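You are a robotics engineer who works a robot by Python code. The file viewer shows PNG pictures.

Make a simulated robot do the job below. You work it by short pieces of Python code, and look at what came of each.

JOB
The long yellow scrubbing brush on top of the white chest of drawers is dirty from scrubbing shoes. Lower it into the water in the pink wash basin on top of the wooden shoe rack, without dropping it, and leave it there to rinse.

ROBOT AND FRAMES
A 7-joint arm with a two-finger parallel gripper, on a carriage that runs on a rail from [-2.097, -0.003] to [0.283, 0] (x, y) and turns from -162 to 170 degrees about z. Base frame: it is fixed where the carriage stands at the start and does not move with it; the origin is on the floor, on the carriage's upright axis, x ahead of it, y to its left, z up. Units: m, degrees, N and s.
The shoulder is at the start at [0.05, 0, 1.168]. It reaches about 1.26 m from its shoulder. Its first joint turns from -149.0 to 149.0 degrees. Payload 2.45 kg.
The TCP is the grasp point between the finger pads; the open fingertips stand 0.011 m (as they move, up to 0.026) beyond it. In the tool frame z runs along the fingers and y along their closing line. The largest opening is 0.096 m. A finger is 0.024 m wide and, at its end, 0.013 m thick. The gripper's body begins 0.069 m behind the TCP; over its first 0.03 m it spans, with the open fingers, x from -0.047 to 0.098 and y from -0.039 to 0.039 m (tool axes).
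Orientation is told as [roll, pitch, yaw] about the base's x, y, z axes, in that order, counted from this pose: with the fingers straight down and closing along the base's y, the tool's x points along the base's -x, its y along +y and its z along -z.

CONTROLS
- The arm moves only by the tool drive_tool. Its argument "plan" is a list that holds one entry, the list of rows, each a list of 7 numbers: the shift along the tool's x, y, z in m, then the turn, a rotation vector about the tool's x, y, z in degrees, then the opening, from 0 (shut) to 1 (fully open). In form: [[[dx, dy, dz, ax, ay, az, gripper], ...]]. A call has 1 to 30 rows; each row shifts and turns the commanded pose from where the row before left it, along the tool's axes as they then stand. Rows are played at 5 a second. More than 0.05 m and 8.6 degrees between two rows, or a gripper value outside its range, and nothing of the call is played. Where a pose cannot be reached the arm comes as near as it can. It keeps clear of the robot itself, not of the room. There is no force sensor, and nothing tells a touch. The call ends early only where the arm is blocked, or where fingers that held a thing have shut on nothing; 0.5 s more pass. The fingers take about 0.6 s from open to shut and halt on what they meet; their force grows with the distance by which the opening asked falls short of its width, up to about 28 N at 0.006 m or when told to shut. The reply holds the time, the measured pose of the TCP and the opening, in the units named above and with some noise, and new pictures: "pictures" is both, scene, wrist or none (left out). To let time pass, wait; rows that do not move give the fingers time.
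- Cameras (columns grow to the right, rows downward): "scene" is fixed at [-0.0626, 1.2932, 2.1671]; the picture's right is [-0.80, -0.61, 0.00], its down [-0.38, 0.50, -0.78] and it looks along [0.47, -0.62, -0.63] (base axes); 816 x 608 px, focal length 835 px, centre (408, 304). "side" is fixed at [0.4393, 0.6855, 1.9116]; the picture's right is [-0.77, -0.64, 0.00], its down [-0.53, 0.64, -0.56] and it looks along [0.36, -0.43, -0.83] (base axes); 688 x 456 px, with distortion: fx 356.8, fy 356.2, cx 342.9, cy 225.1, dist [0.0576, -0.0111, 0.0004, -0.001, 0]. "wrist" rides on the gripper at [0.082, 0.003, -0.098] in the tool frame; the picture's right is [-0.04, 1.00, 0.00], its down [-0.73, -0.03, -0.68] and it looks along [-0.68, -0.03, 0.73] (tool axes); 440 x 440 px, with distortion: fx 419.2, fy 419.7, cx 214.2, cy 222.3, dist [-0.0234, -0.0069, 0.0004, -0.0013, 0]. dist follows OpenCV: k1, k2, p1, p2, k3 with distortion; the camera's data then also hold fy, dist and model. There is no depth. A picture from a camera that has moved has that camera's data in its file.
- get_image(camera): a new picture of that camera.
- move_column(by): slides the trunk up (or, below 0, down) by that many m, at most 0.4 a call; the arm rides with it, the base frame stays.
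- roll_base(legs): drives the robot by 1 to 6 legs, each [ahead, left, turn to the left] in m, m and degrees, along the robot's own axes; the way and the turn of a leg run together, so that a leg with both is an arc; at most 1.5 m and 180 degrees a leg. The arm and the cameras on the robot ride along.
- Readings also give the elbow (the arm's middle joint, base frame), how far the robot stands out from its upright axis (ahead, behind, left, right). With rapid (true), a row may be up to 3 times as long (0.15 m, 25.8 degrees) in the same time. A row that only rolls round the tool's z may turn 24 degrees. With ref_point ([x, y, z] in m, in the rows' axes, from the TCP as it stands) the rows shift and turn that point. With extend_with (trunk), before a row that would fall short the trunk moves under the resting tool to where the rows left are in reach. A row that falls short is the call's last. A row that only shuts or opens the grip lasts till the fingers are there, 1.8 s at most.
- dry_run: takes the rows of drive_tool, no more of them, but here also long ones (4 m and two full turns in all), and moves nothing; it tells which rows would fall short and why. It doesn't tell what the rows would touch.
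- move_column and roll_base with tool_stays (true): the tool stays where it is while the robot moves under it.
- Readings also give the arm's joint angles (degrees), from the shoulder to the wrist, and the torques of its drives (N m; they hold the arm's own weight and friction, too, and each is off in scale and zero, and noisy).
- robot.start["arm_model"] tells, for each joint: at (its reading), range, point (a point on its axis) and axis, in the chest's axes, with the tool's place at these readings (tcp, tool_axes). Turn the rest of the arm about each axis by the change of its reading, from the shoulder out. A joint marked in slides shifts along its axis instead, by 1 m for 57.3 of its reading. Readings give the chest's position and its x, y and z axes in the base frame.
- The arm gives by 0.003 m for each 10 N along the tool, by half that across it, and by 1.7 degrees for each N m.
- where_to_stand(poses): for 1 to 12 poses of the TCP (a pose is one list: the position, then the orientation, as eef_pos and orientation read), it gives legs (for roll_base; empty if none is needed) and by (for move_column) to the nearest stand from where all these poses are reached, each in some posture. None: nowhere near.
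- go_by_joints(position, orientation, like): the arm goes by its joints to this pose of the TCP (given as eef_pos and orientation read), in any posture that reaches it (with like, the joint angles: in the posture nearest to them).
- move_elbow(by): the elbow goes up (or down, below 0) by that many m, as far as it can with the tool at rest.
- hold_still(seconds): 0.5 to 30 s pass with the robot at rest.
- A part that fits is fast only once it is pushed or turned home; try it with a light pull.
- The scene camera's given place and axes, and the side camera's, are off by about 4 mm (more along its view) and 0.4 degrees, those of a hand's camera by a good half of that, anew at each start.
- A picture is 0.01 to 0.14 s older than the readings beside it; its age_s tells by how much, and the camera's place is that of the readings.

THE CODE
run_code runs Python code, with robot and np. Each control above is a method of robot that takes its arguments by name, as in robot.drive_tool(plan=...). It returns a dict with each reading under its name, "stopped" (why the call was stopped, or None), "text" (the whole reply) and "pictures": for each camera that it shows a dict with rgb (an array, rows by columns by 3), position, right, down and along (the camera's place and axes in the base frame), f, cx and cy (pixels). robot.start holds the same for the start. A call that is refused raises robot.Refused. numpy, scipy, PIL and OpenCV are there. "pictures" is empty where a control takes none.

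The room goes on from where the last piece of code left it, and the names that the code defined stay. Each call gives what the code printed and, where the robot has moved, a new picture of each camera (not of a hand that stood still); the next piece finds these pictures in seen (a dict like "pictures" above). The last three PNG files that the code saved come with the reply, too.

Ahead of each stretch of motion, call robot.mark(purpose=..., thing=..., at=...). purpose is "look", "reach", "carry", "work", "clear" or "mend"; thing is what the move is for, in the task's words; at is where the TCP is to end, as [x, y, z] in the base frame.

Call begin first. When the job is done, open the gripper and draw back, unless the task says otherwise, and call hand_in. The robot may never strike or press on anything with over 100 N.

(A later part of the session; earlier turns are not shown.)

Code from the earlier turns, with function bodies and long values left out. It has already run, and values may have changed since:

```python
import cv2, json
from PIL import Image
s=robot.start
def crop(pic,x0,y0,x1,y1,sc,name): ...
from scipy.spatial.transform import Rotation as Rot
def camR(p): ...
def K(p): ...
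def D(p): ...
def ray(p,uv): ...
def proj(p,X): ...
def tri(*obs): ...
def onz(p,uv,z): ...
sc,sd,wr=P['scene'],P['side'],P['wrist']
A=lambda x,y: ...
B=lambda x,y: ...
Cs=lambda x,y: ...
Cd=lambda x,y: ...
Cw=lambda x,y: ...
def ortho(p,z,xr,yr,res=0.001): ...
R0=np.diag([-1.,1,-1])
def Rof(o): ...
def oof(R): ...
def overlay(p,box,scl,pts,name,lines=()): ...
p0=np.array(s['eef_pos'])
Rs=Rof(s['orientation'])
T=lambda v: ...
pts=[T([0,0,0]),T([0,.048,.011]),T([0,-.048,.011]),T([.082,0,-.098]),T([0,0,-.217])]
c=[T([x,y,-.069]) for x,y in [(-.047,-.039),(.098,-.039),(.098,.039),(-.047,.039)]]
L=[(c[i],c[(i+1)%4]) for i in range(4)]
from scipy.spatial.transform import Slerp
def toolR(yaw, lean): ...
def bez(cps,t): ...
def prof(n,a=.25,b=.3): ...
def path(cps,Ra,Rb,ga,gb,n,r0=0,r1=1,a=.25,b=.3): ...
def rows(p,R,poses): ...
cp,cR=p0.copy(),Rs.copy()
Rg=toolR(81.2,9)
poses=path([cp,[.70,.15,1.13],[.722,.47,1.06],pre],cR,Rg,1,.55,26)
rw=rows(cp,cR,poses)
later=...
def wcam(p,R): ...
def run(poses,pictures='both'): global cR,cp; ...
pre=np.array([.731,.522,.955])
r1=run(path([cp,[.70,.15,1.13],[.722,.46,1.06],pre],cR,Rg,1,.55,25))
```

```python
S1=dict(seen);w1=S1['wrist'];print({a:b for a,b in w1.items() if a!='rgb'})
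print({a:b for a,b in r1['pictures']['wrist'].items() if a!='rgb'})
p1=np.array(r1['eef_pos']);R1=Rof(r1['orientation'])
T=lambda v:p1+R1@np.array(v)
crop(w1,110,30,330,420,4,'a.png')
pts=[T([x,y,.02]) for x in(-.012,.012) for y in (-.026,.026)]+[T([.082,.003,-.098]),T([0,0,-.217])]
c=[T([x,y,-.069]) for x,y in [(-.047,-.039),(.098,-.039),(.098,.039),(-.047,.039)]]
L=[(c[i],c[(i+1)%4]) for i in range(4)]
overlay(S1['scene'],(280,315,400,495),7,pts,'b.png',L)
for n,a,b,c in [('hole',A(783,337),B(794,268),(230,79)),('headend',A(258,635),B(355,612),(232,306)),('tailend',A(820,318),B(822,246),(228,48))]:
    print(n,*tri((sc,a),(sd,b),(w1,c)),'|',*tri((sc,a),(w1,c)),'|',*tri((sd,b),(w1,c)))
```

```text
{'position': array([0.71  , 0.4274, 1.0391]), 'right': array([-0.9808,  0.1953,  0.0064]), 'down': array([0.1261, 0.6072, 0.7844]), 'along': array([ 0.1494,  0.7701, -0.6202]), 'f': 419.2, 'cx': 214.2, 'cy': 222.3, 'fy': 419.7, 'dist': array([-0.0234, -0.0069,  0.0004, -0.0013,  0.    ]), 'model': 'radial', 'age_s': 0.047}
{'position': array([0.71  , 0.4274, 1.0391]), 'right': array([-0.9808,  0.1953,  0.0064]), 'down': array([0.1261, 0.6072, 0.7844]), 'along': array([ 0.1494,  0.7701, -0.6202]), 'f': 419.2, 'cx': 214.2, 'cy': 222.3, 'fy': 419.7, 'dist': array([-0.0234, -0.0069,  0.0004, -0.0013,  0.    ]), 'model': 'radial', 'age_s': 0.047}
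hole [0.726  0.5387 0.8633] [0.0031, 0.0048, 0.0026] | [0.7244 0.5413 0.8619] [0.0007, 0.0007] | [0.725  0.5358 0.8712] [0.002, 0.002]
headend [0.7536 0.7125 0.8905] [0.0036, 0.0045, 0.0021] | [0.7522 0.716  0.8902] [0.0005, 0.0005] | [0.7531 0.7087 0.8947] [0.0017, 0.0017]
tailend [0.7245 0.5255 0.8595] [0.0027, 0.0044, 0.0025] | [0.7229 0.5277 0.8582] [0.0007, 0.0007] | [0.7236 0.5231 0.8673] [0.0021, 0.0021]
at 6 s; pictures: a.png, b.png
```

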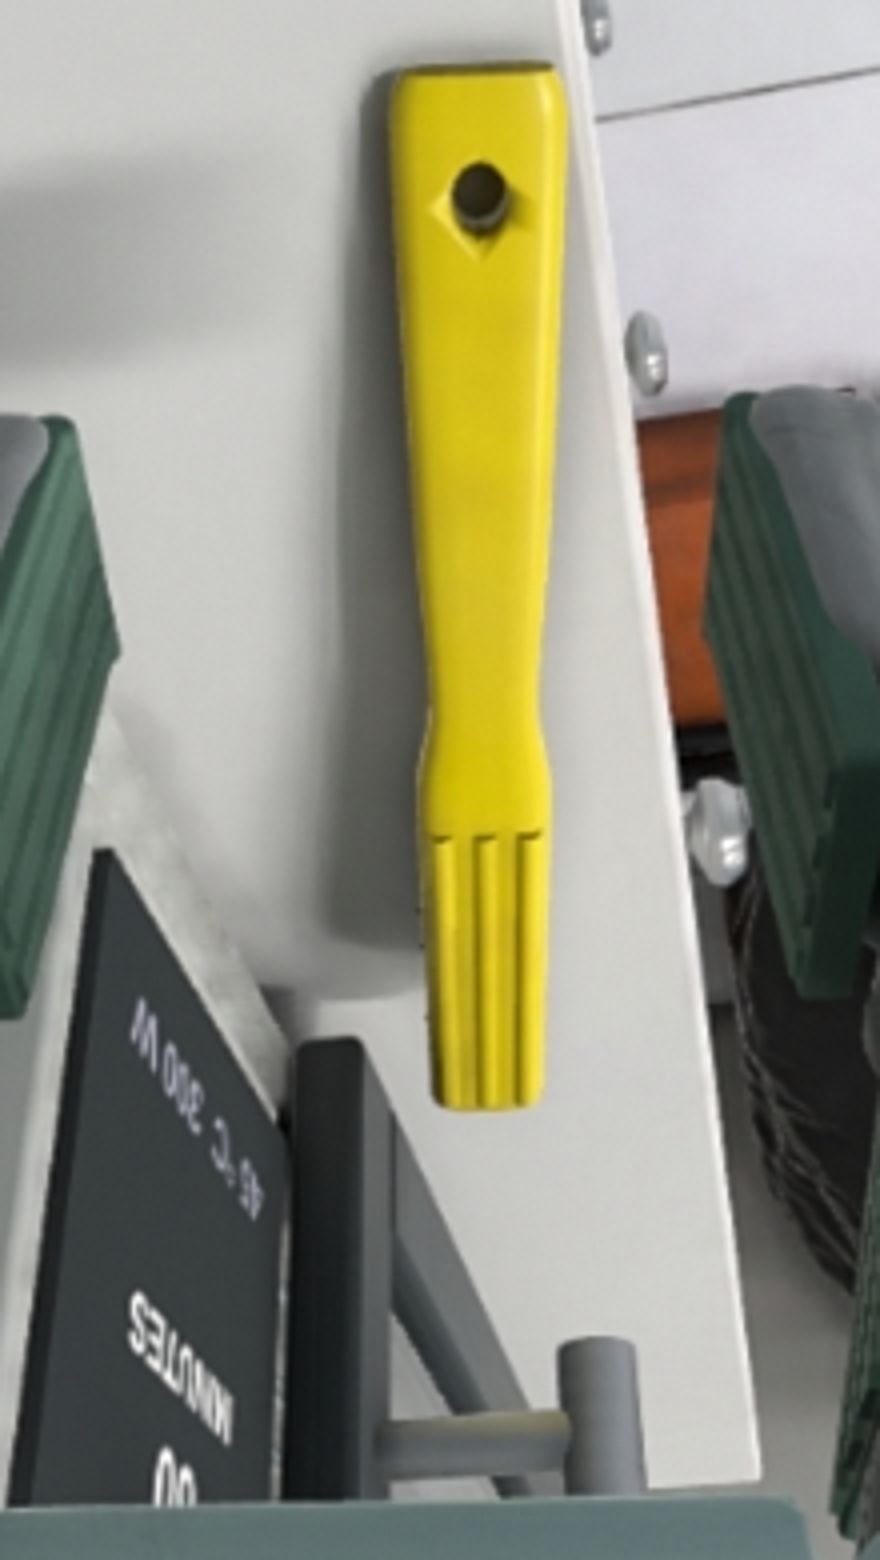

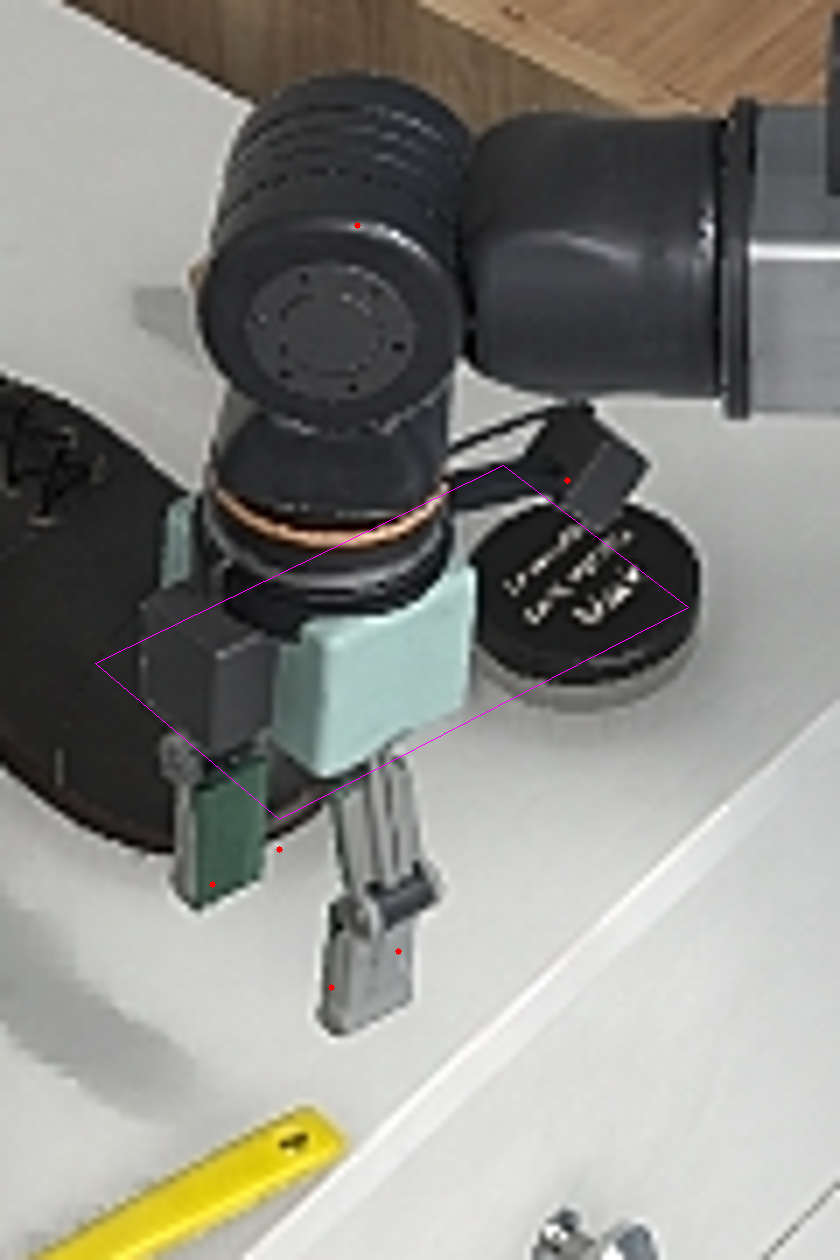

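```python
from scipy.optimize import least_squares
W=lambda x,y:(110+x/4-.5,30+y/4-.5)
G=lambda x,y:(280+x/7-.5,315+y/7-.5)
G0=lambda x,y:(530+x/6-.5,y/6-.5)
H0=lambda x,y:(465+x/8-.5,y/8-.5)
for uv,y in [(W(70,420),-.026),(W(120,657),-.026),(W(728,396),.026),(W(704,635),.026)]:
    o,d=ray(w1,uv);o=R1.T@(o-p1);d=R1.T@d;print(o+d*(y-o[1])/d[1])
for uv,y in [((49,161),-.048),((70,220),-.048),((373,149),.048),((357,210),.048)]:
    o,d=ray(wr,uv);o=Rs.T@(o-p0);d=Rs.T@d;print(o+d*(y-o[1])/d[1])
obs={'hole':dict(sc=A(783,337),sd=B(794,268),w1=W(480,198)),
'head':dict(sc=A(258,635),sd=B(355,612),w1=W(488,1105)),
'tail':dict(sc=A(820,318),sd=B(822,246),w1=W(478,78)),
'groove':dict(sc=A(478,503),sd=B(541,463),w1=W(486,836)),
'panel':dict(sc=A(432,298),sd=B(505,272),w1=W(112,850)),
'knob':dict(sc=A(331,155),sd=B(378,343)),
'htop':dict(sc=A(162,175),sd=B(182,541)),
'f1':dict(sc=Cs(666,356),sd=Cd(542,336),w0=Cw(522,376)),
'f2':dict(sc=Cs(628,348),sd=Cd(510,328),w0=Cw(533,411)),
'f3':dict(sc=Cs(572,293),sd=Cd(468,273),w0=Cw(467,497)),
'f4':dict(sc=Cs(443,288),sd=Cd(362,266),w0=Cw(533,574)),
'rackc':dict(sc=(517,234),sd=Cd(833,312),w0=Cw(60,103)),
'rackn':dict(sc=(393,338),sd=Cd(322,830)),
'chestf':dict(sc=(427,390),sd=(371,267)),
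'chestb':dict(sc=(275,307),sd=(272,195)),
'dryer':dict(sc=(258,374),sd=(243,309))}
names=list(obs)
def adj(p,v):
    Rc=camR(p);c=dict(p);Rn=Rc@Rot.from_rotvec(v[3:]).as_matrix()
    c.update(position=np.array(p['position'])+Rc@v[:3],right=Rn[:,0],down=Rn[:,1],along=Rn[:,2]);return c
def cams(x): return dict(sc=adj(sc,x[:6]),sd=adj(sd,x[6:12]),w0=adj(wr,x[12:18]),w1=adj(w1,x[12:18]))
def res(x):
    C=cams(x);r=[]
    sg=np.array([.004,.004,.007]+[np.radians(.4)]*3)
    r+=list(x[:6]/sg)+list(x[6:12]/sg)+list(x[12:18]/sg/.55)
    z0,z1,hw=x[18:21];r+=[(z0-.011)/.001,(z1-.022)/.004,(hw-.0115)/.001]
    for i,n in enumerate(names):
        for k,uv in obs[n].items(): r+=list((proj(C[k],x[21+3*i:24+3*i])[0]-uv)/(1.2 if k[0]=='w' else .6))
    for k,uv,v in [('w1',W(70,420),(hw,-.026,z1)),('w1',W(120,657),(-hw,-.026,z1)),('w1',W(728,396),(hw,.026,z1)),('w1',W(704,635),(-hw,.026,z1)),('sc',G(197,910),(-hw,-.026,z1)),('sc',G(263,876),(hw,-.026,z1)),('sc',G(317,1014),(-hw,.026,z1))]:
        r+=list((proj(C[k],p1+R1@v)[0]-uv)/(2 if k[0]=='w' else .7))
    for k,uv,v in [('w0',(49,161),(hw,-.048,z0)),('w0',(70,220),(-hw,-.048,z0)),('w0',(373,149),(hw,.048,z0)),('w0',(357,210),(-hw,.048,z0)),('sc',G0(301,730),(-hw,-.048,z0)),('sc',G0(356,746),(hw,-.048,z0)),('sd',H0(360,566),(hw,-.048,z0))]:
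        r+=list((proj(C[k],p0+Rs@v)[0]-uv)/(2 if k[0]=='w' else .7))
    return np.array(r)
C=cams(np.zeros(18))
x0=np.r_[np.zeros(18),.011,.022,.012,np.concatenate([tri(*[(C[k],uv) for k,uv in obs[n].items()])[0] for n in names])]
sol=least_squares(res,x0,x_scale=.003,loss='soft_l1');x=sol.x;xb=x.copy()
sig=np.sqrt(np.diag(np.linalg.inv(sol.jac.T@sol.jac)))
print(sol.cost,np.abs(sol.fun).max(),x[:21])
PT={n:x[21+3*i:24+3*i] for i,n in enumerate(names)}
for i,n in enumerate(names): print(n,PT[n],sig[21+3*i:24+3*i])
C=cams(x)
# chest front edge: height at which the views agree
for z in (.84,.845,.85,.855,.86):
    print(z,[onz(C['w1'],W(*uv),z)[:2] for uv in [(556,0),(660,690),(758,1476)]],[onz(C['sc'],A(*uv),z)[:2] for uv in [(975,228),(325,835)]],[onz(C['sd'],B(*uv),z)[:2] for uv in [(955,130),(385,797)]])
```

```text
[ 0.0097 -0.026   0.0237]
[-0.0155 -0.026   0.024 ]
[0.0158 0.026  0.0134]
[-0.0074  0.026   0.0143]
[ 0.0151 -0.048   0.0057]
[-0.0083 -0.048   0.0053]
[0.0143 0.048  0.0075]
[-0.01    0.048   0.0081]
14.186918972630599 3.0469770046920956 [ 0.0003 -0.002   0.0082  0.0022  0.0012 -0.003   0.0002  0.0008  0.
 -0.0022  0.004   0.0023 -0.0005 -0.001   0.0026 -0.0021  0.0006  0.0012
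  0.0109  0.0206  0.0119]
hole [0.7238 0.5365 0.8692] [0.0007 0.0009 0.0019]
head [0.752  0.7084 0.8931] [0.001  0.0013 0.0016]
tail [0.7217 0.5237 0.8666] [0.0007 0.0009 0.002 ]
groove [0.7409 0.638  0.8837] [0.0009 0.0013 0.0016]
panel [0.7883 0.6047 0.9026] [0.0011 0.0012 0.0016]
knob [0.7621 0.6519 1.0229] [0.0023 0.0017 0.0037]
htop [0.738  0.7207 1.0945] [0.002  0.0015 0.0032]
f1 [ 0.9598 -0.2031  0.9495] [0.002  0.0019 0.0026]
f2 [ 0.9793 -0.1959  0.9504] [0.0021 0.0019 0.0026]
f3 [ 1.0331 -0.2208  0.9497] [0.0024 0.0021 0.0028]
f4 [ 1.0895 -0.1818  0.9503] [0.0025 0.0022 0.0028]
rackc [ 0.8509 -0.4014  0.8927] [0.0023 0.0026 0.0037]
rackn [0.846  0.1531 0.9039] [0.0045 0.0055 0.0071]
chestf [0.7111 0.2027 0.8566] [0.0032 0.0044 0.0063]
chestb [1.1813 0.1994 0.8604] [0.0078 0.0064 0.009 ]
dryer [0.788  0.6015 1.1606] [0.0027 0.002  0.0039]
0.84 [array([0.7127, 0.5305]), array([0.7113, 0.6599]), array([0.7128, 1.1644])] [array([0.7236, 0.4552]), array([0.7248, 0.7186])] [array([0.7191, 0.4559]), array([0.7174, 0.7403])]
0.845 [array([0.7126, 0.528 ]), array([0.7113, 0.654 ]), array([0.7127, 1.1457])] [array([0.7206, 0.4583]), array([0.7219, 0.7208])] [array([0.7178, 0.457 ]), array([0.7161, 0.74  ])]
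0.85 [array([0.7126, 0.5254]), array([0.7113, 0.6482]), array([0.7127, 1.127 ])] [array([0.7177, 0.4614]), array([0.7189, 0.7229])] [array([0.7165, 0.458 ]), array([0.7148, 0.7398])]
0.855 [array([0.7125, 0.5228]), array([0.7113, 0.6423]), array([0.7126, 1.1083])] [array([0.7147, 0.4646]), array([0.716 , 0.7251])] [array([0.7152, 0.4591]), array([0.7135, 0.7395])]
0.86 [array([0.7125, 0.5202]), array([0.7113, 0.6364]), array([0.7126, 1.0896])] [array([0.7118, 0.4677]), array([0.713 , 0.7272])] [array([0.7139, 0.4602]), array([0.7122, 0.7393])]
at 6 s; pictures: none, as the robot has not moved
```

```python
ax=PT['head']-PT['hole'];ax/=np.linalg.norm(ax)
lat=np.cross([0,0,1],ax);lat/=np.linalg.norm(lat);nrm=np.cross(ax,lat)
def onpl(p,uv,X0,n):
    o,d=ray(p,uv);return o+d*((X0-o)@n)/(d@n)
for l,r_,v in [(392,568,130),(404,560,400),(417,549,600),(429,541,700),(426,549,850)]:
    a=onpl(C['w1'],W(l,v),PT['hole']-.002*nrm,nrm);b=onpl(C['w1'],W(r_,v),PT['hole']-.002*nrm,nrm);print((a+b)/2,np.linalg.norm(a-b))
yaw=np.degrees(np.arctan2(ax[1],ax[0]));lean=np.degrees(np.arcsin(ax[2]));print(yaw,lean)
Rg=toolR(yaw,8)
top=PT['hole']+ax*(.593-PT['hole'][1])/ax[1]
grasp=top-Rg[:,2]*.0125
print(top,grasp,grasp+Rg@[.012,0,.026])
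robot.mark(purpose='reach',thing='long yellow scrubbing brush',at=[float(v) for v in grasp])
r2=run(path([cp,grasp-Rg[:,2]*.05,grasp],cR,Rg,.55,.47,9,a=.3,b=.5))
```

```text
[0.7227 0.53   0.8663] 0.019532467388158177
[0.7284 0.5636 0.871 ] 0.01949714091060277
[0.7336 0.5945 0.8753] 0.018212611074036322
[0.7364 0.6126 0.8778] 0.016304657246450995
[0.7414 0.6437 0.8821] 0.01952604773163902
80.67327698571336 7.780977195950657
[0.7331 0.593  0.8771] [0.7328 0.5913 0.8895] [0.7315 0.5831 0.862 ]
None
clock: 8.1
eef_pos: [0.7321, 0.5916, 0.8893]
orientation: [0.1, -8.0, 80.9]
opening: 0.0462
joint angles: [-39.7, 85.8, 12.6, 11.6, 5.5, -79.8, -42.0]
joint torques: [0.54, 32.72, -3.74, -3.4, 0.2, 0.02, -0.02]
elbow: [0.6509, 0.4955, 1.1104]
joints allow a turn about the tool's z of: [210.0, -130.0]
trunk travel left (down, up): [-0.673, 0.037]
robot x, y, heading: [-0.0014, 0.0025, 0.0]
stands out: [0.781, 2.308, 0.629, 0.219]
chest position: [-0.0006, 0.0005, 1.1679]
chest axes: [[1.0, 0.0, 0.0], [0.0, 1.0, 0.0], [0.0, 0.0, 1.0]]
cmd [0.7328 0.5913 0.8895] [ 0.     -8.     80.6733]
at 8 s; pictures: scene, wrist, side
```

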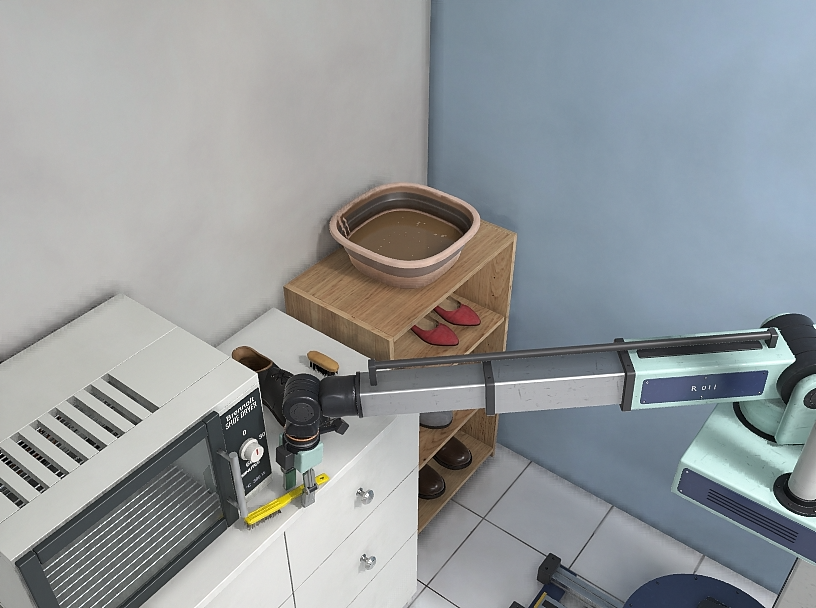

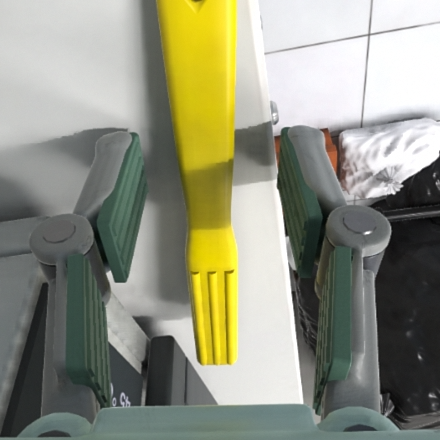

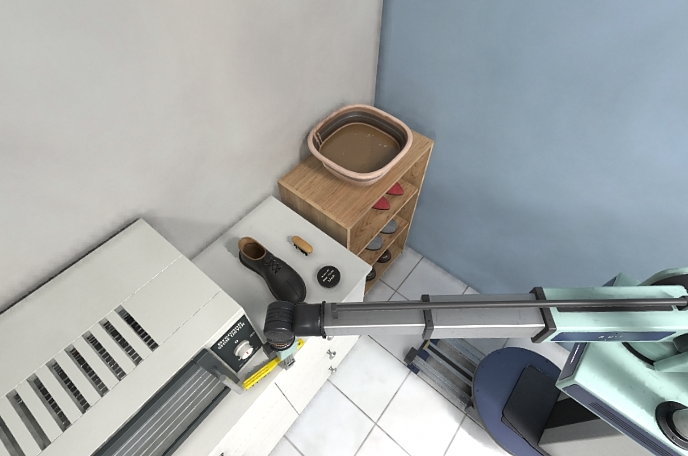

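```python
S2=dict(seen);w2=adj(S2['wrist'],xb[12:18])
print(proj(w2,[PT['groove'],PT['head'],PT['hole']]))
print(tri((w2,(213,271)),(C['w1'],W(486,836))),tri((w2,(218,364)),(C['w1'],W(488,1105))))
crop(S2['scene'],230,420,360,545,7,'a.png')
```

```text
[[214.8414 275.9393]
 [220.6114 365.1539]
 [200.1494 -19.2587]]
(array([0.7427, 0.6468, 0.8762]), [0.0009, 0.0009]) (array([0.7534, 0.7115, 0.8914]), [0.0006, 0.0006])
at 8 s; pictures: a.png
```

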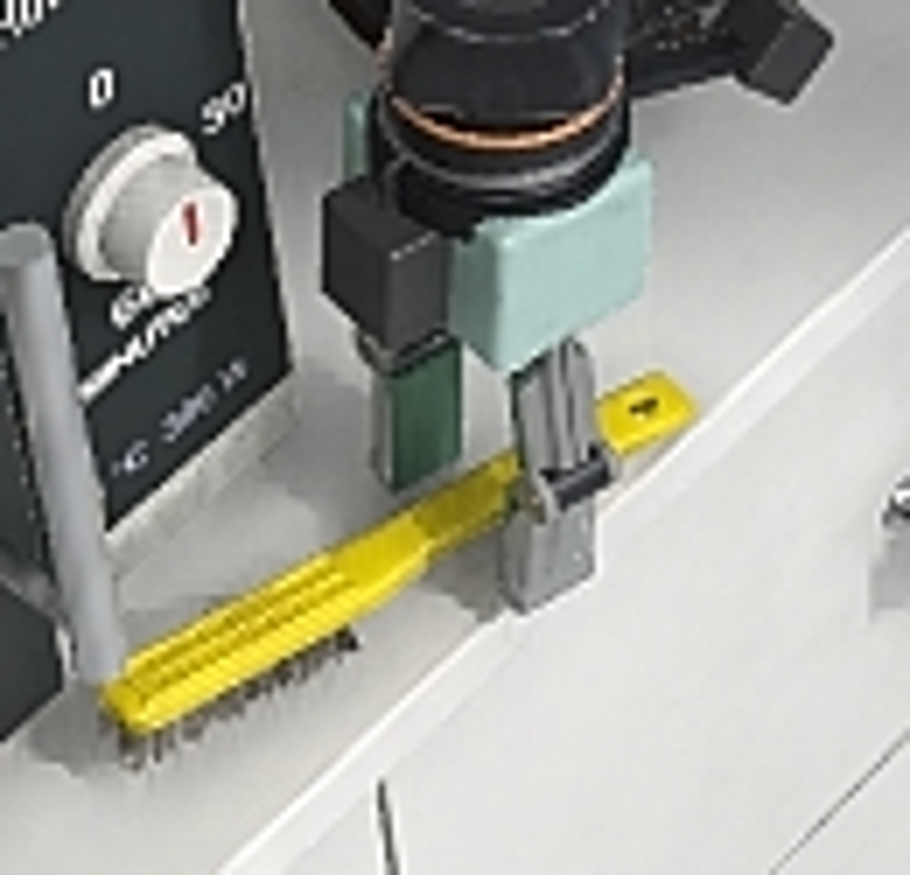

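```python
r3=run([(cp,cR,0.)])
```

```text
None
clock: 8.9
eef_pos: [0.7321, 0.5916, 0.8894]
orientation: [0.2, -8.2, 80.6]
opening: 0.0179
joint angles: [-39.7, 85.8, 12.5, 11.6, 5.5, -79.8, -41.6]
joint torques: [1.76, 33.14, -3.6, -3.65, 0.27, -0.07, -0.08]
elbow: [0.6509, 0.4955, 1.1104]
joints allow a turn about the tool's z of: [210.0, -130.0]
trunk travel left (down, up): [-0.673, 0.037]
robot x, y, heading: [-0.0014, 0.0025, 0.0]
stands out: [0.781, 2.308, 0.629, 0.218]
chest position: [-0.0006, 0.0005, 1.1679]
chest axes: [[1.0, 0.0, 0.0], [0.0, 1.0, 0.0], [0.0, 0.0, 1.0]]
cmd [0.7328 0.5913 0.8895] [ 0.     -8.     80.6733]
at 9 s; pictures: scene, wrist, side
```

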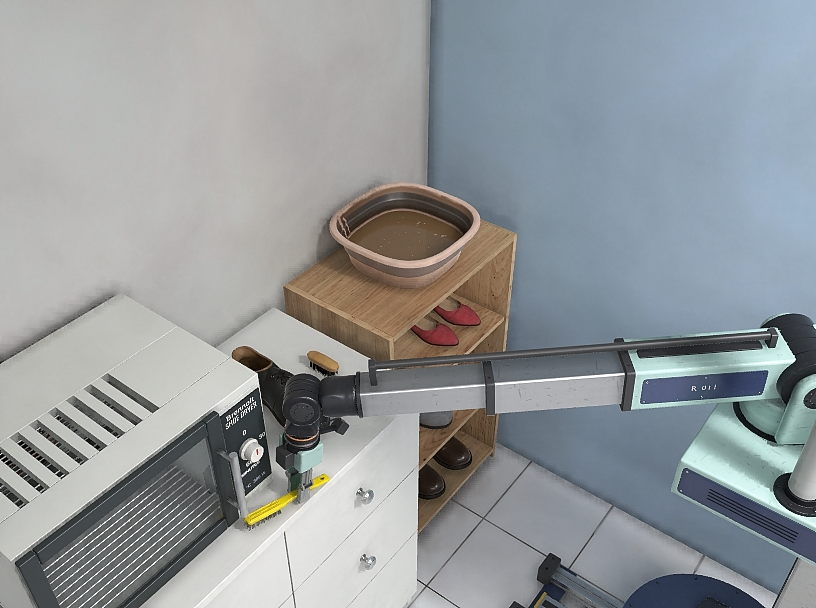

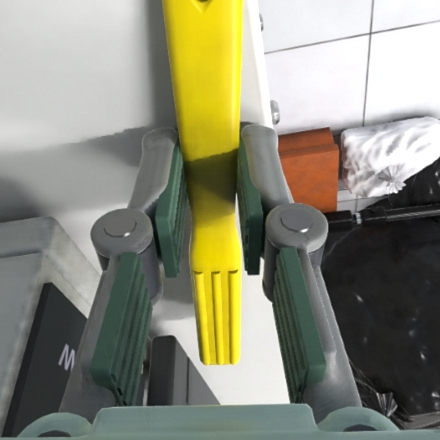

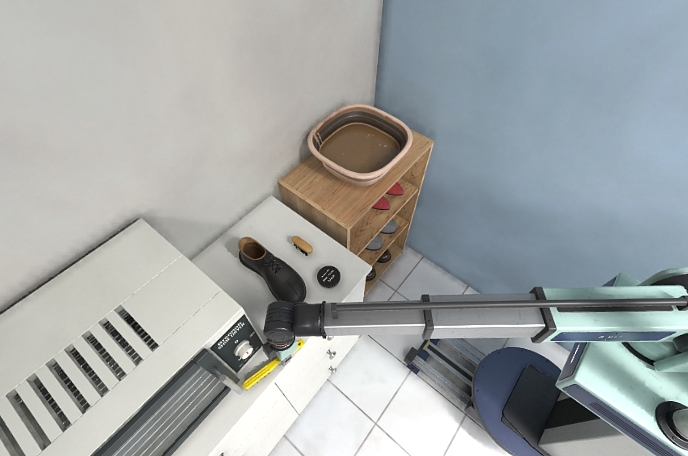

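```python
S3=dict(seen)
for z,n in [(1.008,'a.png'),(0.95,'b.png'),(0.898,'c.png')]:
    Image.fromarray(np.hstack([ortho(C[k],z,(.82,1.3),(-.42,.1)) for k in ('sc','sd','w0')])).save(n)
bt={n:cR.T@(PT[n]-cp) for n in('head','tail','groove','hole')};print(bt)
Rb=toolR(45,8);above=np.array([1.005,-.125,1.085])
poses=path([cp,cp+[-.035,-.13,.12],[.74,.30,1.15],[.96,-.05,1.15],above],cR,Rb,0,0,27,r0=.25)
for q,Q,g in poses: print(q,q+Q@bt['head'],q+Q@bt['tail'])
print(robot.dry_run(plan=[rows(cp,cR,poses)])['text'])
```

```text
{'head': array([-0.118,  0.   ,  0.013]), 'tail': array([ 0.071 , -0.0001,  0.0131]), 'groove': array([-0.0461, -0.0004,  0.0123]), 'hole': array([0.0578, 0.    , 0.0123])}
[0.7319 0.588  0.8925] [0.7512 0.7051 0.8961] [0.7209 0.5204 0.8696]
[0.7296 0.5782 0.9015] [0.7488 0.6953 0.9051] [0.7186 0.5106 0.8786]
[0.7266 0.5624 0.9158] [0.7458 0.6794 0.9194] [0.7156 0.4947 0.893 ]
[0.7241 0.5409 0.9346] [0.7433 0.658  0.9382] [0.713  0.4733 0.9117]
[0.7232 0.5147 0.9563] [0.7424 0.6318 0.9599] [0.7121 0.4471 0.9334]
[0.7248 0.4848 0.9791] [0.7441 0.6019 0.9827] [0.7138 0.4172 0.9563]
[0.7293 0.4527 1.0013] [0.7485 0.5698 1.0049] [0.7182 0.385  0.9784]
[0.7363 0.4197 1.0216] [0.7562 0.5367 1.0251] [0.7248 0.3522 0.9987]
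[0.7455 0.3861 1.0398] [0.7699 0.5023 1.0434] [0.7314 0.3191 1.017 ]
[0.7566 0.3521 1.0561] [0.7854 0.4672 1.0597] [0.74   0.2856 1.0332]
[0.7693 0.3178 1.0704] [0.8025 0.4317 1.074 ] [0.7502 0.252  1.0475]
[0.7834 0.2832 1.0828] [0.821  0.3958 1.0864] [0.7618 0.2182 1.0599]
[0.7987 0.2485 1.0934] [0.8406 0.3596 1.097 ] [0.7746 0.1844 1.0705]
[0.8149 0.2138 1.1022] [0.861  0.3232 1.1058] [0.7884 0.1507 1.0794]
[0.832  0.1791 1.1094] [0.8823 0.2866 1.113 ] [0.803  0.117  1.0866]
[0.8498 0.1445 1.115 ] [0.9041 0.25   1.1186] [0.8184 0.0836 1.0922]
[0.8681 0.1099 1.119 ] [0.9265 0.2133 1.1226] [0.8345 0.0503 1.0962]
[0.887  0.0755 1.1214] [0.9493 0.1765 1.125 ] [0.8511 0.0172 1.0985]
[0.9063 0.0412 1.1221] [0.9724 0.1398 1.1257] [ 0.8681 -0.0157  1.0992]
[0.9257 0.0074 1.121 ] [0.9956 0.1033 1.1246] [ 0.8855 -0.048   1.0981]
[ 0.9446 -0.0248  1.118 ] [1.0179 0.0685 1.1216] [ 0.9024 -0.0787  1.0952]
[ 0.9621 -0.0541  1.1133] [1.0385 0.0367 1.1169] [ 0.918  -0.1066  1.0904]
[ 0.9773 -0.0794  1.1071] [1.0563 0.0092 1.1107] [ 0.9317 -0.1305  1.0842]
[ 0.9896 -0.0996  1.1   ] [ 1.0707 -0.013   1.1035] [ 0.9428 -0.1496  1.0771]
[ 0.9983 -0.114   1.0928] [ 1.081  -0.0288  1.0964] [ 0.9506 -0.1632  1.0699]
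[ 1.0034 -0.1223  1.0872] [ 1.087  -0.0381  1.0908] [ 0.9552 -0.171   1.0643]
[ 1.005 -0.125  1.085] [ 1.0889 -0.0411  1.0886] [ 0.9566 -0.1735  1.0621]
every row is in reach
at 9 s; pictures: scene, wrist, side, a.png, b.png, c.png
```

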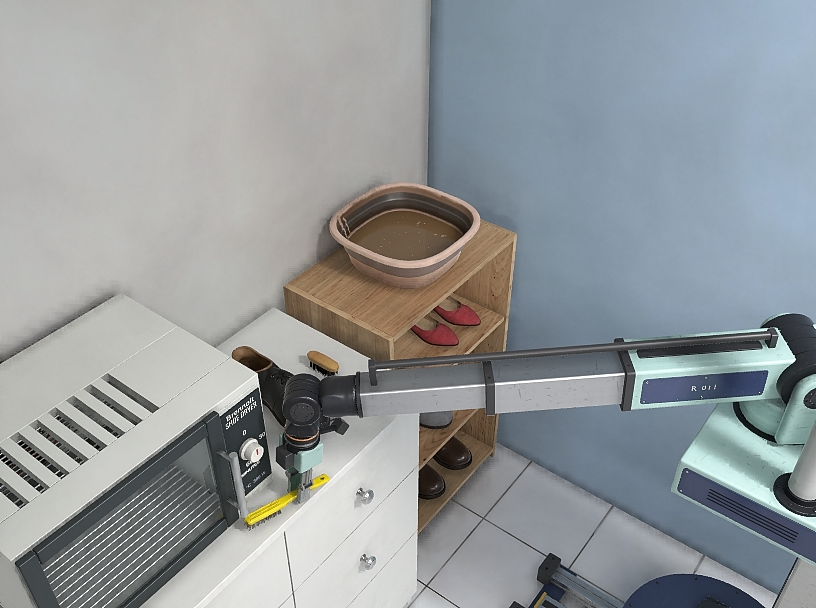

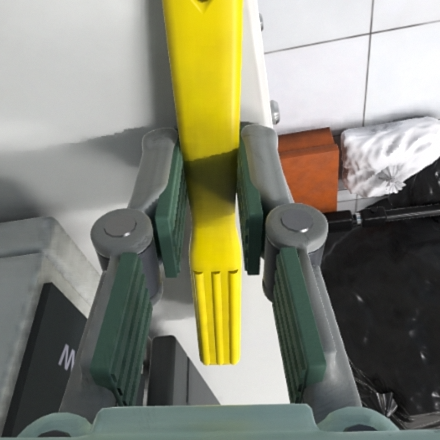

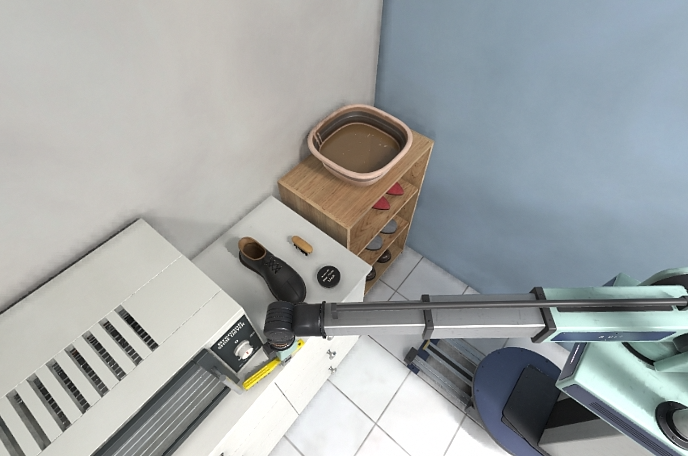

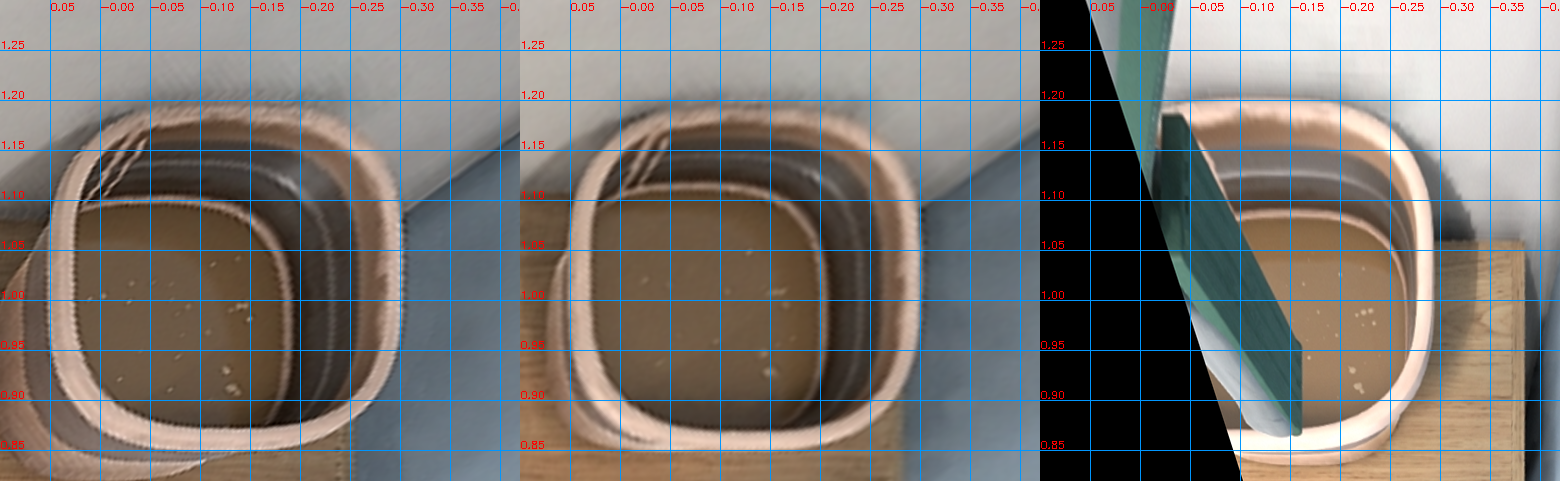

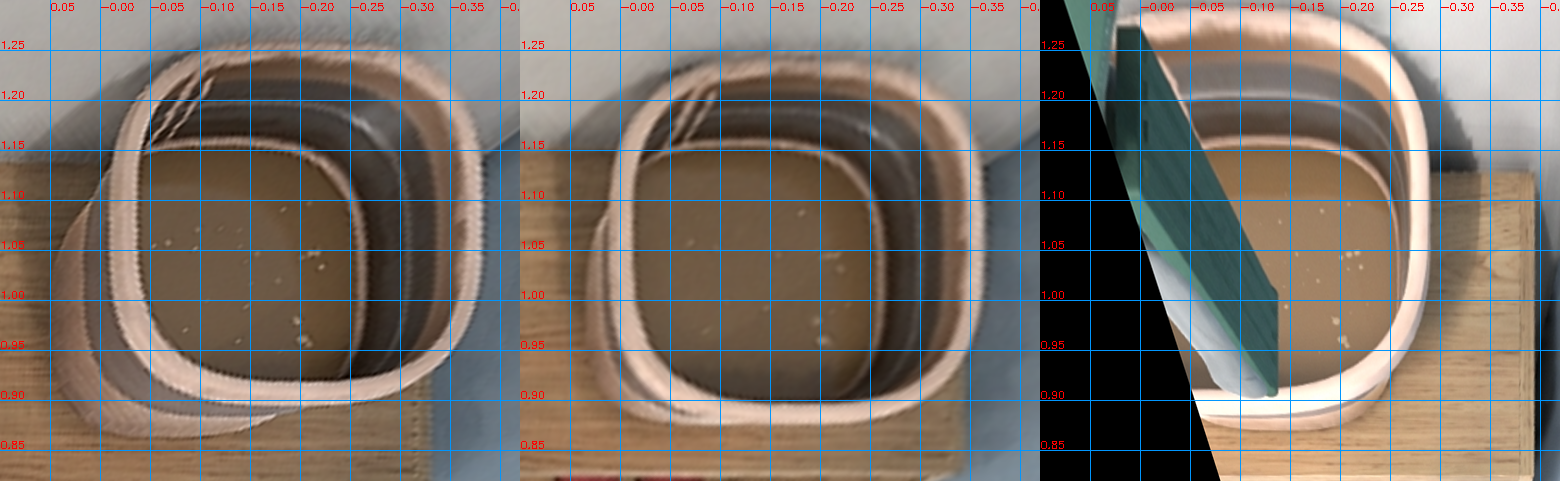

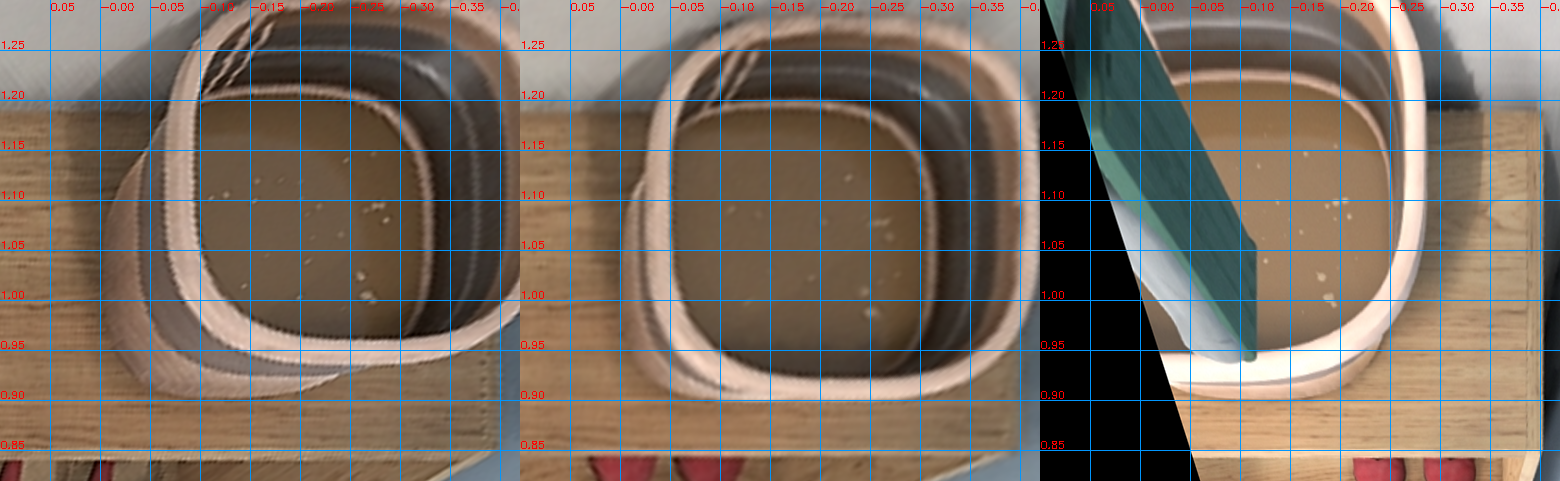

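```python
above=np.array([1.014,-.128,1.06])
poses=path([cp,cp+[-.035,-.13,.125],[.73,.30,1.14],[.99,-.11,1.16],above],cR,Rb,0,0,29,r0=.25)
print(np.array([q+Q@[-.12,0,.047] for q,Q,g in poses[15:]]))
robot.mark(purpose='carry',thing='long yellow scrubbing brush',at=[1.015,-.13,.934])
r4=run(poses)
```

```text
[[ 0.8857  0.285   1.0754]
 [ 0.9067  0.2502  1.0806]
 [ 0.9283  0.2153  1.0844]
 [ 0.9502  0.1805  1.0868]
 [ 0.9726  0.1456  1.0877]
 [ 0.9953  0.111   1.0869]
 [ 1.0177  0.0773  1.0842]
 [ 1.0391  0.0458  1.0795]
 [ 1.0586  0.0178  1.0727]
 [ 1.0753 -0.0056  1.0637]
 [ 1.0885 -0.0231  1.053 ]
 [ 1.0972 -0.0338  1.0419]
 [ 1.1015 -0.0383  1.0333]
 [ 1.1027 -0.0393  1.0302]]
None
clock: 15.2
eef_pos: [1.0123, -0.1266, 1.0587]
orientation: [0.1, -7.8, 44.9]
opening: 0.0179
joint angles: [9.0, 96.3, 14.7, 13.9, 6.4, -91.7, -53.4]
joint torques: [1.5, 35.78, 3.88, 2.31, 0.24, -0.07, -0.12]
elbow: [0.8945, -0.1295, 1.2627]
joints allow a turn about the tool's z of: [220.0, -110.0]
trunk travel left (down, up): [-0.673, 0.037]
robot x, y, heading: [-0.0014, 0.0025, 0.0]
stands out: [1.05, 2.308, 0.3, 0.219]
chest position: [-0.0006, 0.0005, 1.1679]
chest axes: [[1.0, 0.0, 0.0], [0.0, 1.0, 0.0], [0.0, 0.0, 1.0]]
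cmd [ 1.014 -0.128  1.06 ] [-0. -8. 45.]
at 15 s; pictures: scene, wrist, side
```

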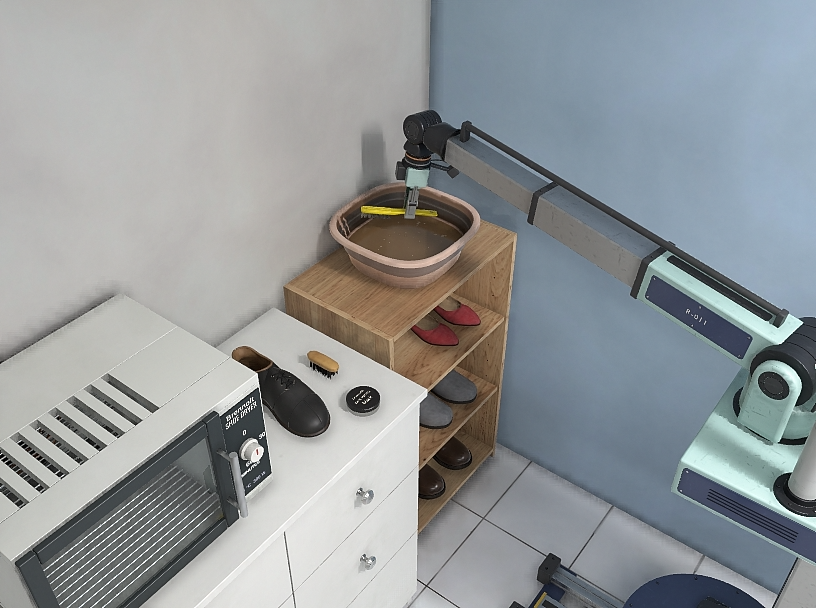

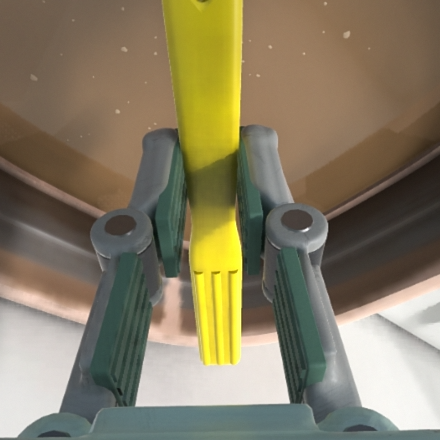

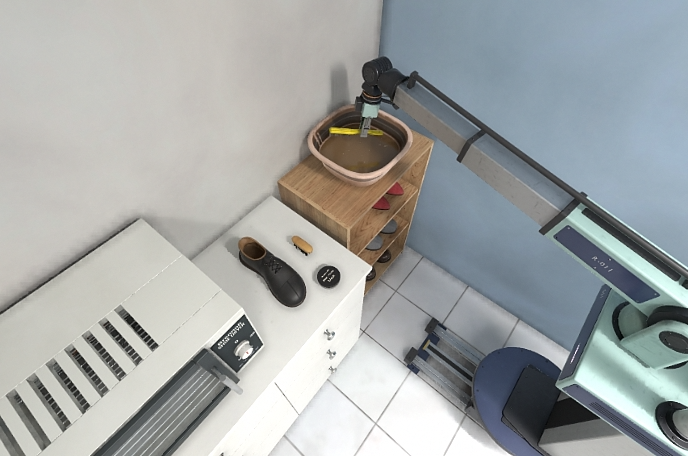

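```python
S4=dict(seen);w4=adj(S4['wrist'],xb[12:18])
def enh(p,lo,hi):
    c=dict(p);g=np.asarray(p['rgb']).astype(float);g=cv2.GaussianBlur(g,(0,0),.8)
    q=g[...,2]/(g[...,0]+1);c['rgb']=np.repeat(np.clip((q-lo)/(hi-lo),0,1)[...,None]*255,3,2).astype(np.uint8);return c
for z,n in [(.90,'a.png'),(.915,'b.png')]:
    Image.fromarray(np.hstack([ortho(enh(p,.4,.75),z,(.93,1.2),(-.27,.03),.0006) for p in (C['sc'],C['w0'],w4)])).save(n)
Image.fromarray(np.hstack([ortho(p,.951,(.93,1.2),(-.27,.03),.0006) for p in (C['sc'],C['w0'],w4)])).save('c.png')
```

```text
at 15 s; pictures: a.png, b.png, c.png
```

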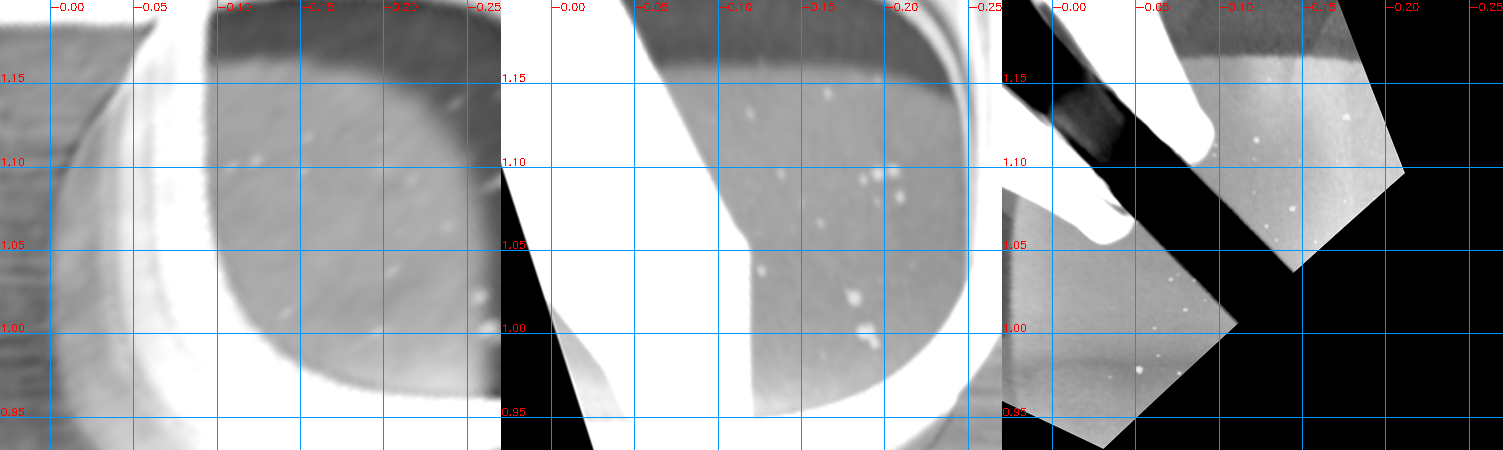

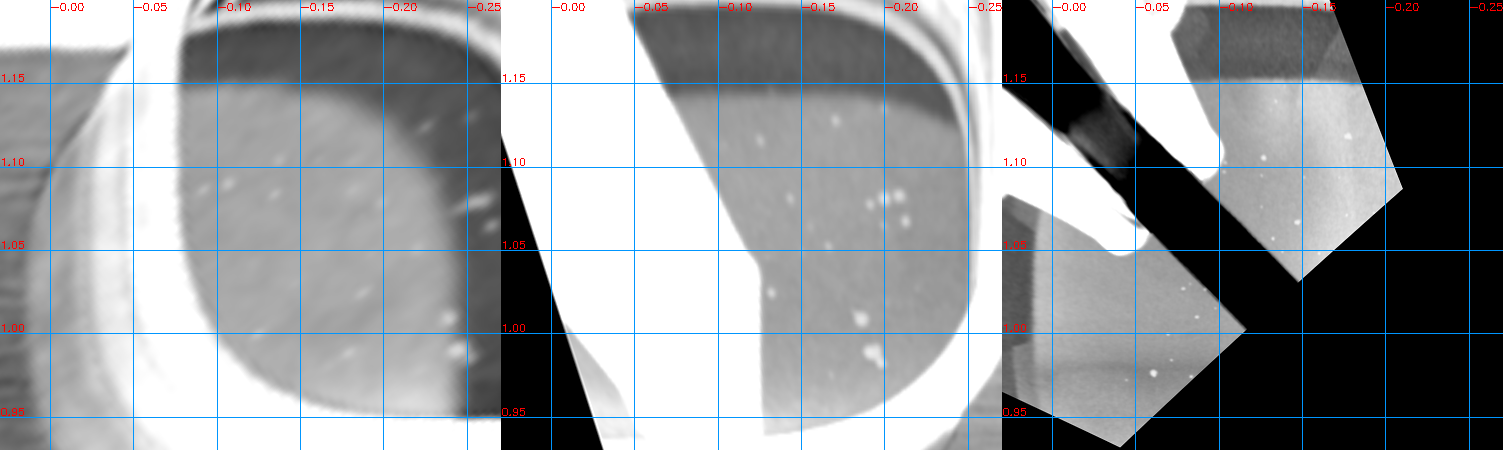

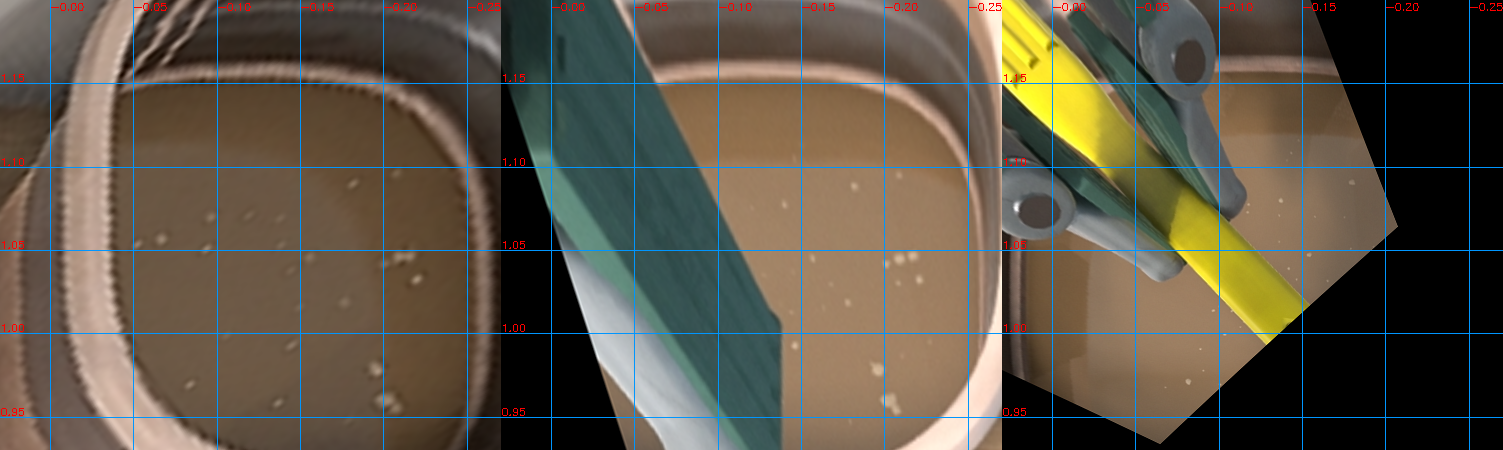

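```python
place=np.array([1.014,-.13,.938])
robot.mark(purpose='carry',thing='long yellow scrubbing brush',at=[float(v) for v in place])
r5=run(path([cp,place],cR,cR,0,0,13,a=.2,b=.7))
```

```text
None
clock: 18.2
eef_pos: [1.0133, -0.1311, 0.9379]
orientation: [0.1, -7.9, 44.9]
opening: 0.0179
joint angles: [9.2, 89.0, 14.5, 13.8, 6.4, -84.5, -54.5]
joint torques: [0.55, 34.7, -0.49, -1.1, 0.29, 0.06, -0.13]
elbow: [0.8943, -0.1349, 1.1518]
joints allow a turn about the tool's z of: [220.0, -110.0]
trunk travel left (down, up): [-0.673, 0.037]
robot x, y, heading: [-0.0014, 0.0025, 0.0]
stands out: [1.049, 2.308, 0.3, 0.222]
chest position: [-0.0006, 0.0005, 1.1679]
chest axes: [[1.0, 0.0, 0.0], [0.0, 1.0, 0.0], [0.0, 0.0, 1.0]]
cmd [ 1.014 -0.13   0.938] [ 0. -8. 45.]
at 18 s; pictures: scene, wrist, side
```

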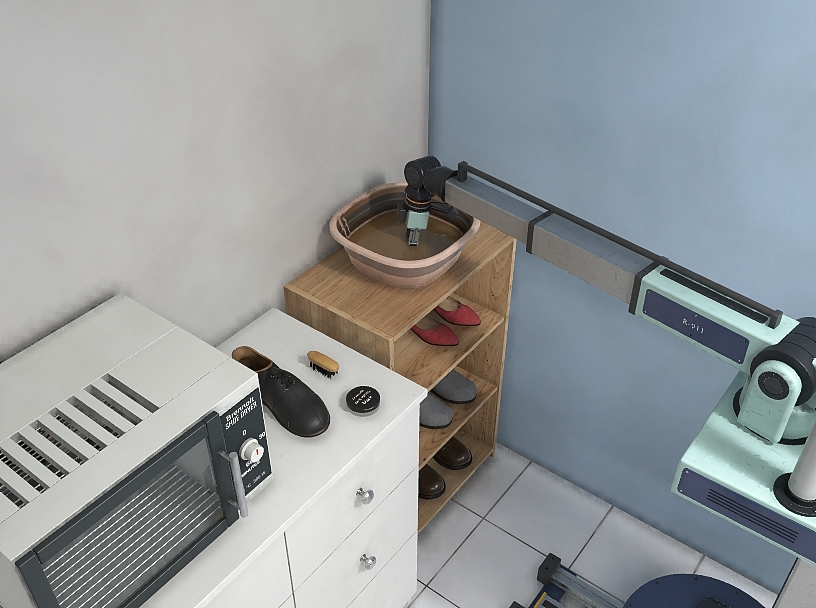

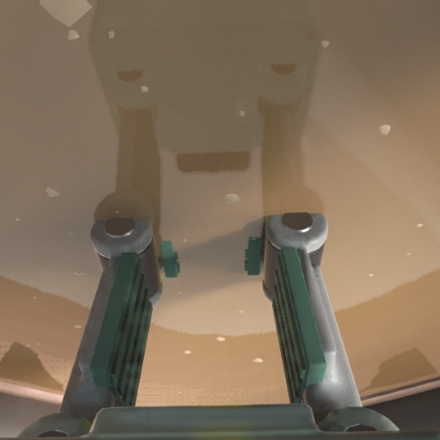

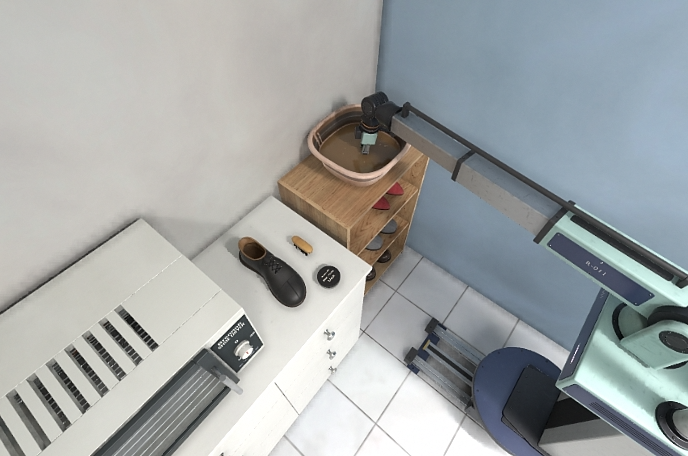

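```python
place=np.array([1.014,-.13,.9305])
robot.mark(purpose='carry',thing='long yellow scrubbing brush',at=[float(v) for v in place])
r6=run(path([cp,place],cR,cR,0,0,3,a=.2,b=.7))
```

```text
None
clock: 18.9
eef_pos: [1.0116, -0.1297, 0.9331]
orientation: [-0.1, -8.1, 44.9]
opening: 0.0179
joint angles: [9.2, 88.8, 14.5, 13.8, 6.5, -84.0, -54.5]
joint torques: [0.57, 28.68, -1.34, -1.36, 0.22, -0.31, -0.1]
elbow: [0.891, -0.1336, 1.1501]
joints allow a turn about the tool's z of: [220.0, -110.0]
trunk travel left (down, up): [-0.673, 0.037]
robot x, y, heading: [-0.0014, 0.0025, 0.0]
stands out: [1.049, 2.308, 0.3, 0.222]
chest position: [-0.0014, -0.0003, 1.1683]
chest axes: [[1.0, -0.0001, 0.0005], [0.0001, 1.0, 0.0], [-0.0005, 0.0, 1.0]]
cmd [ 1.014  -0.13    0.9305] [ 0. -8. 45.]
at 19 s; pictures: scene, wrist, side
```

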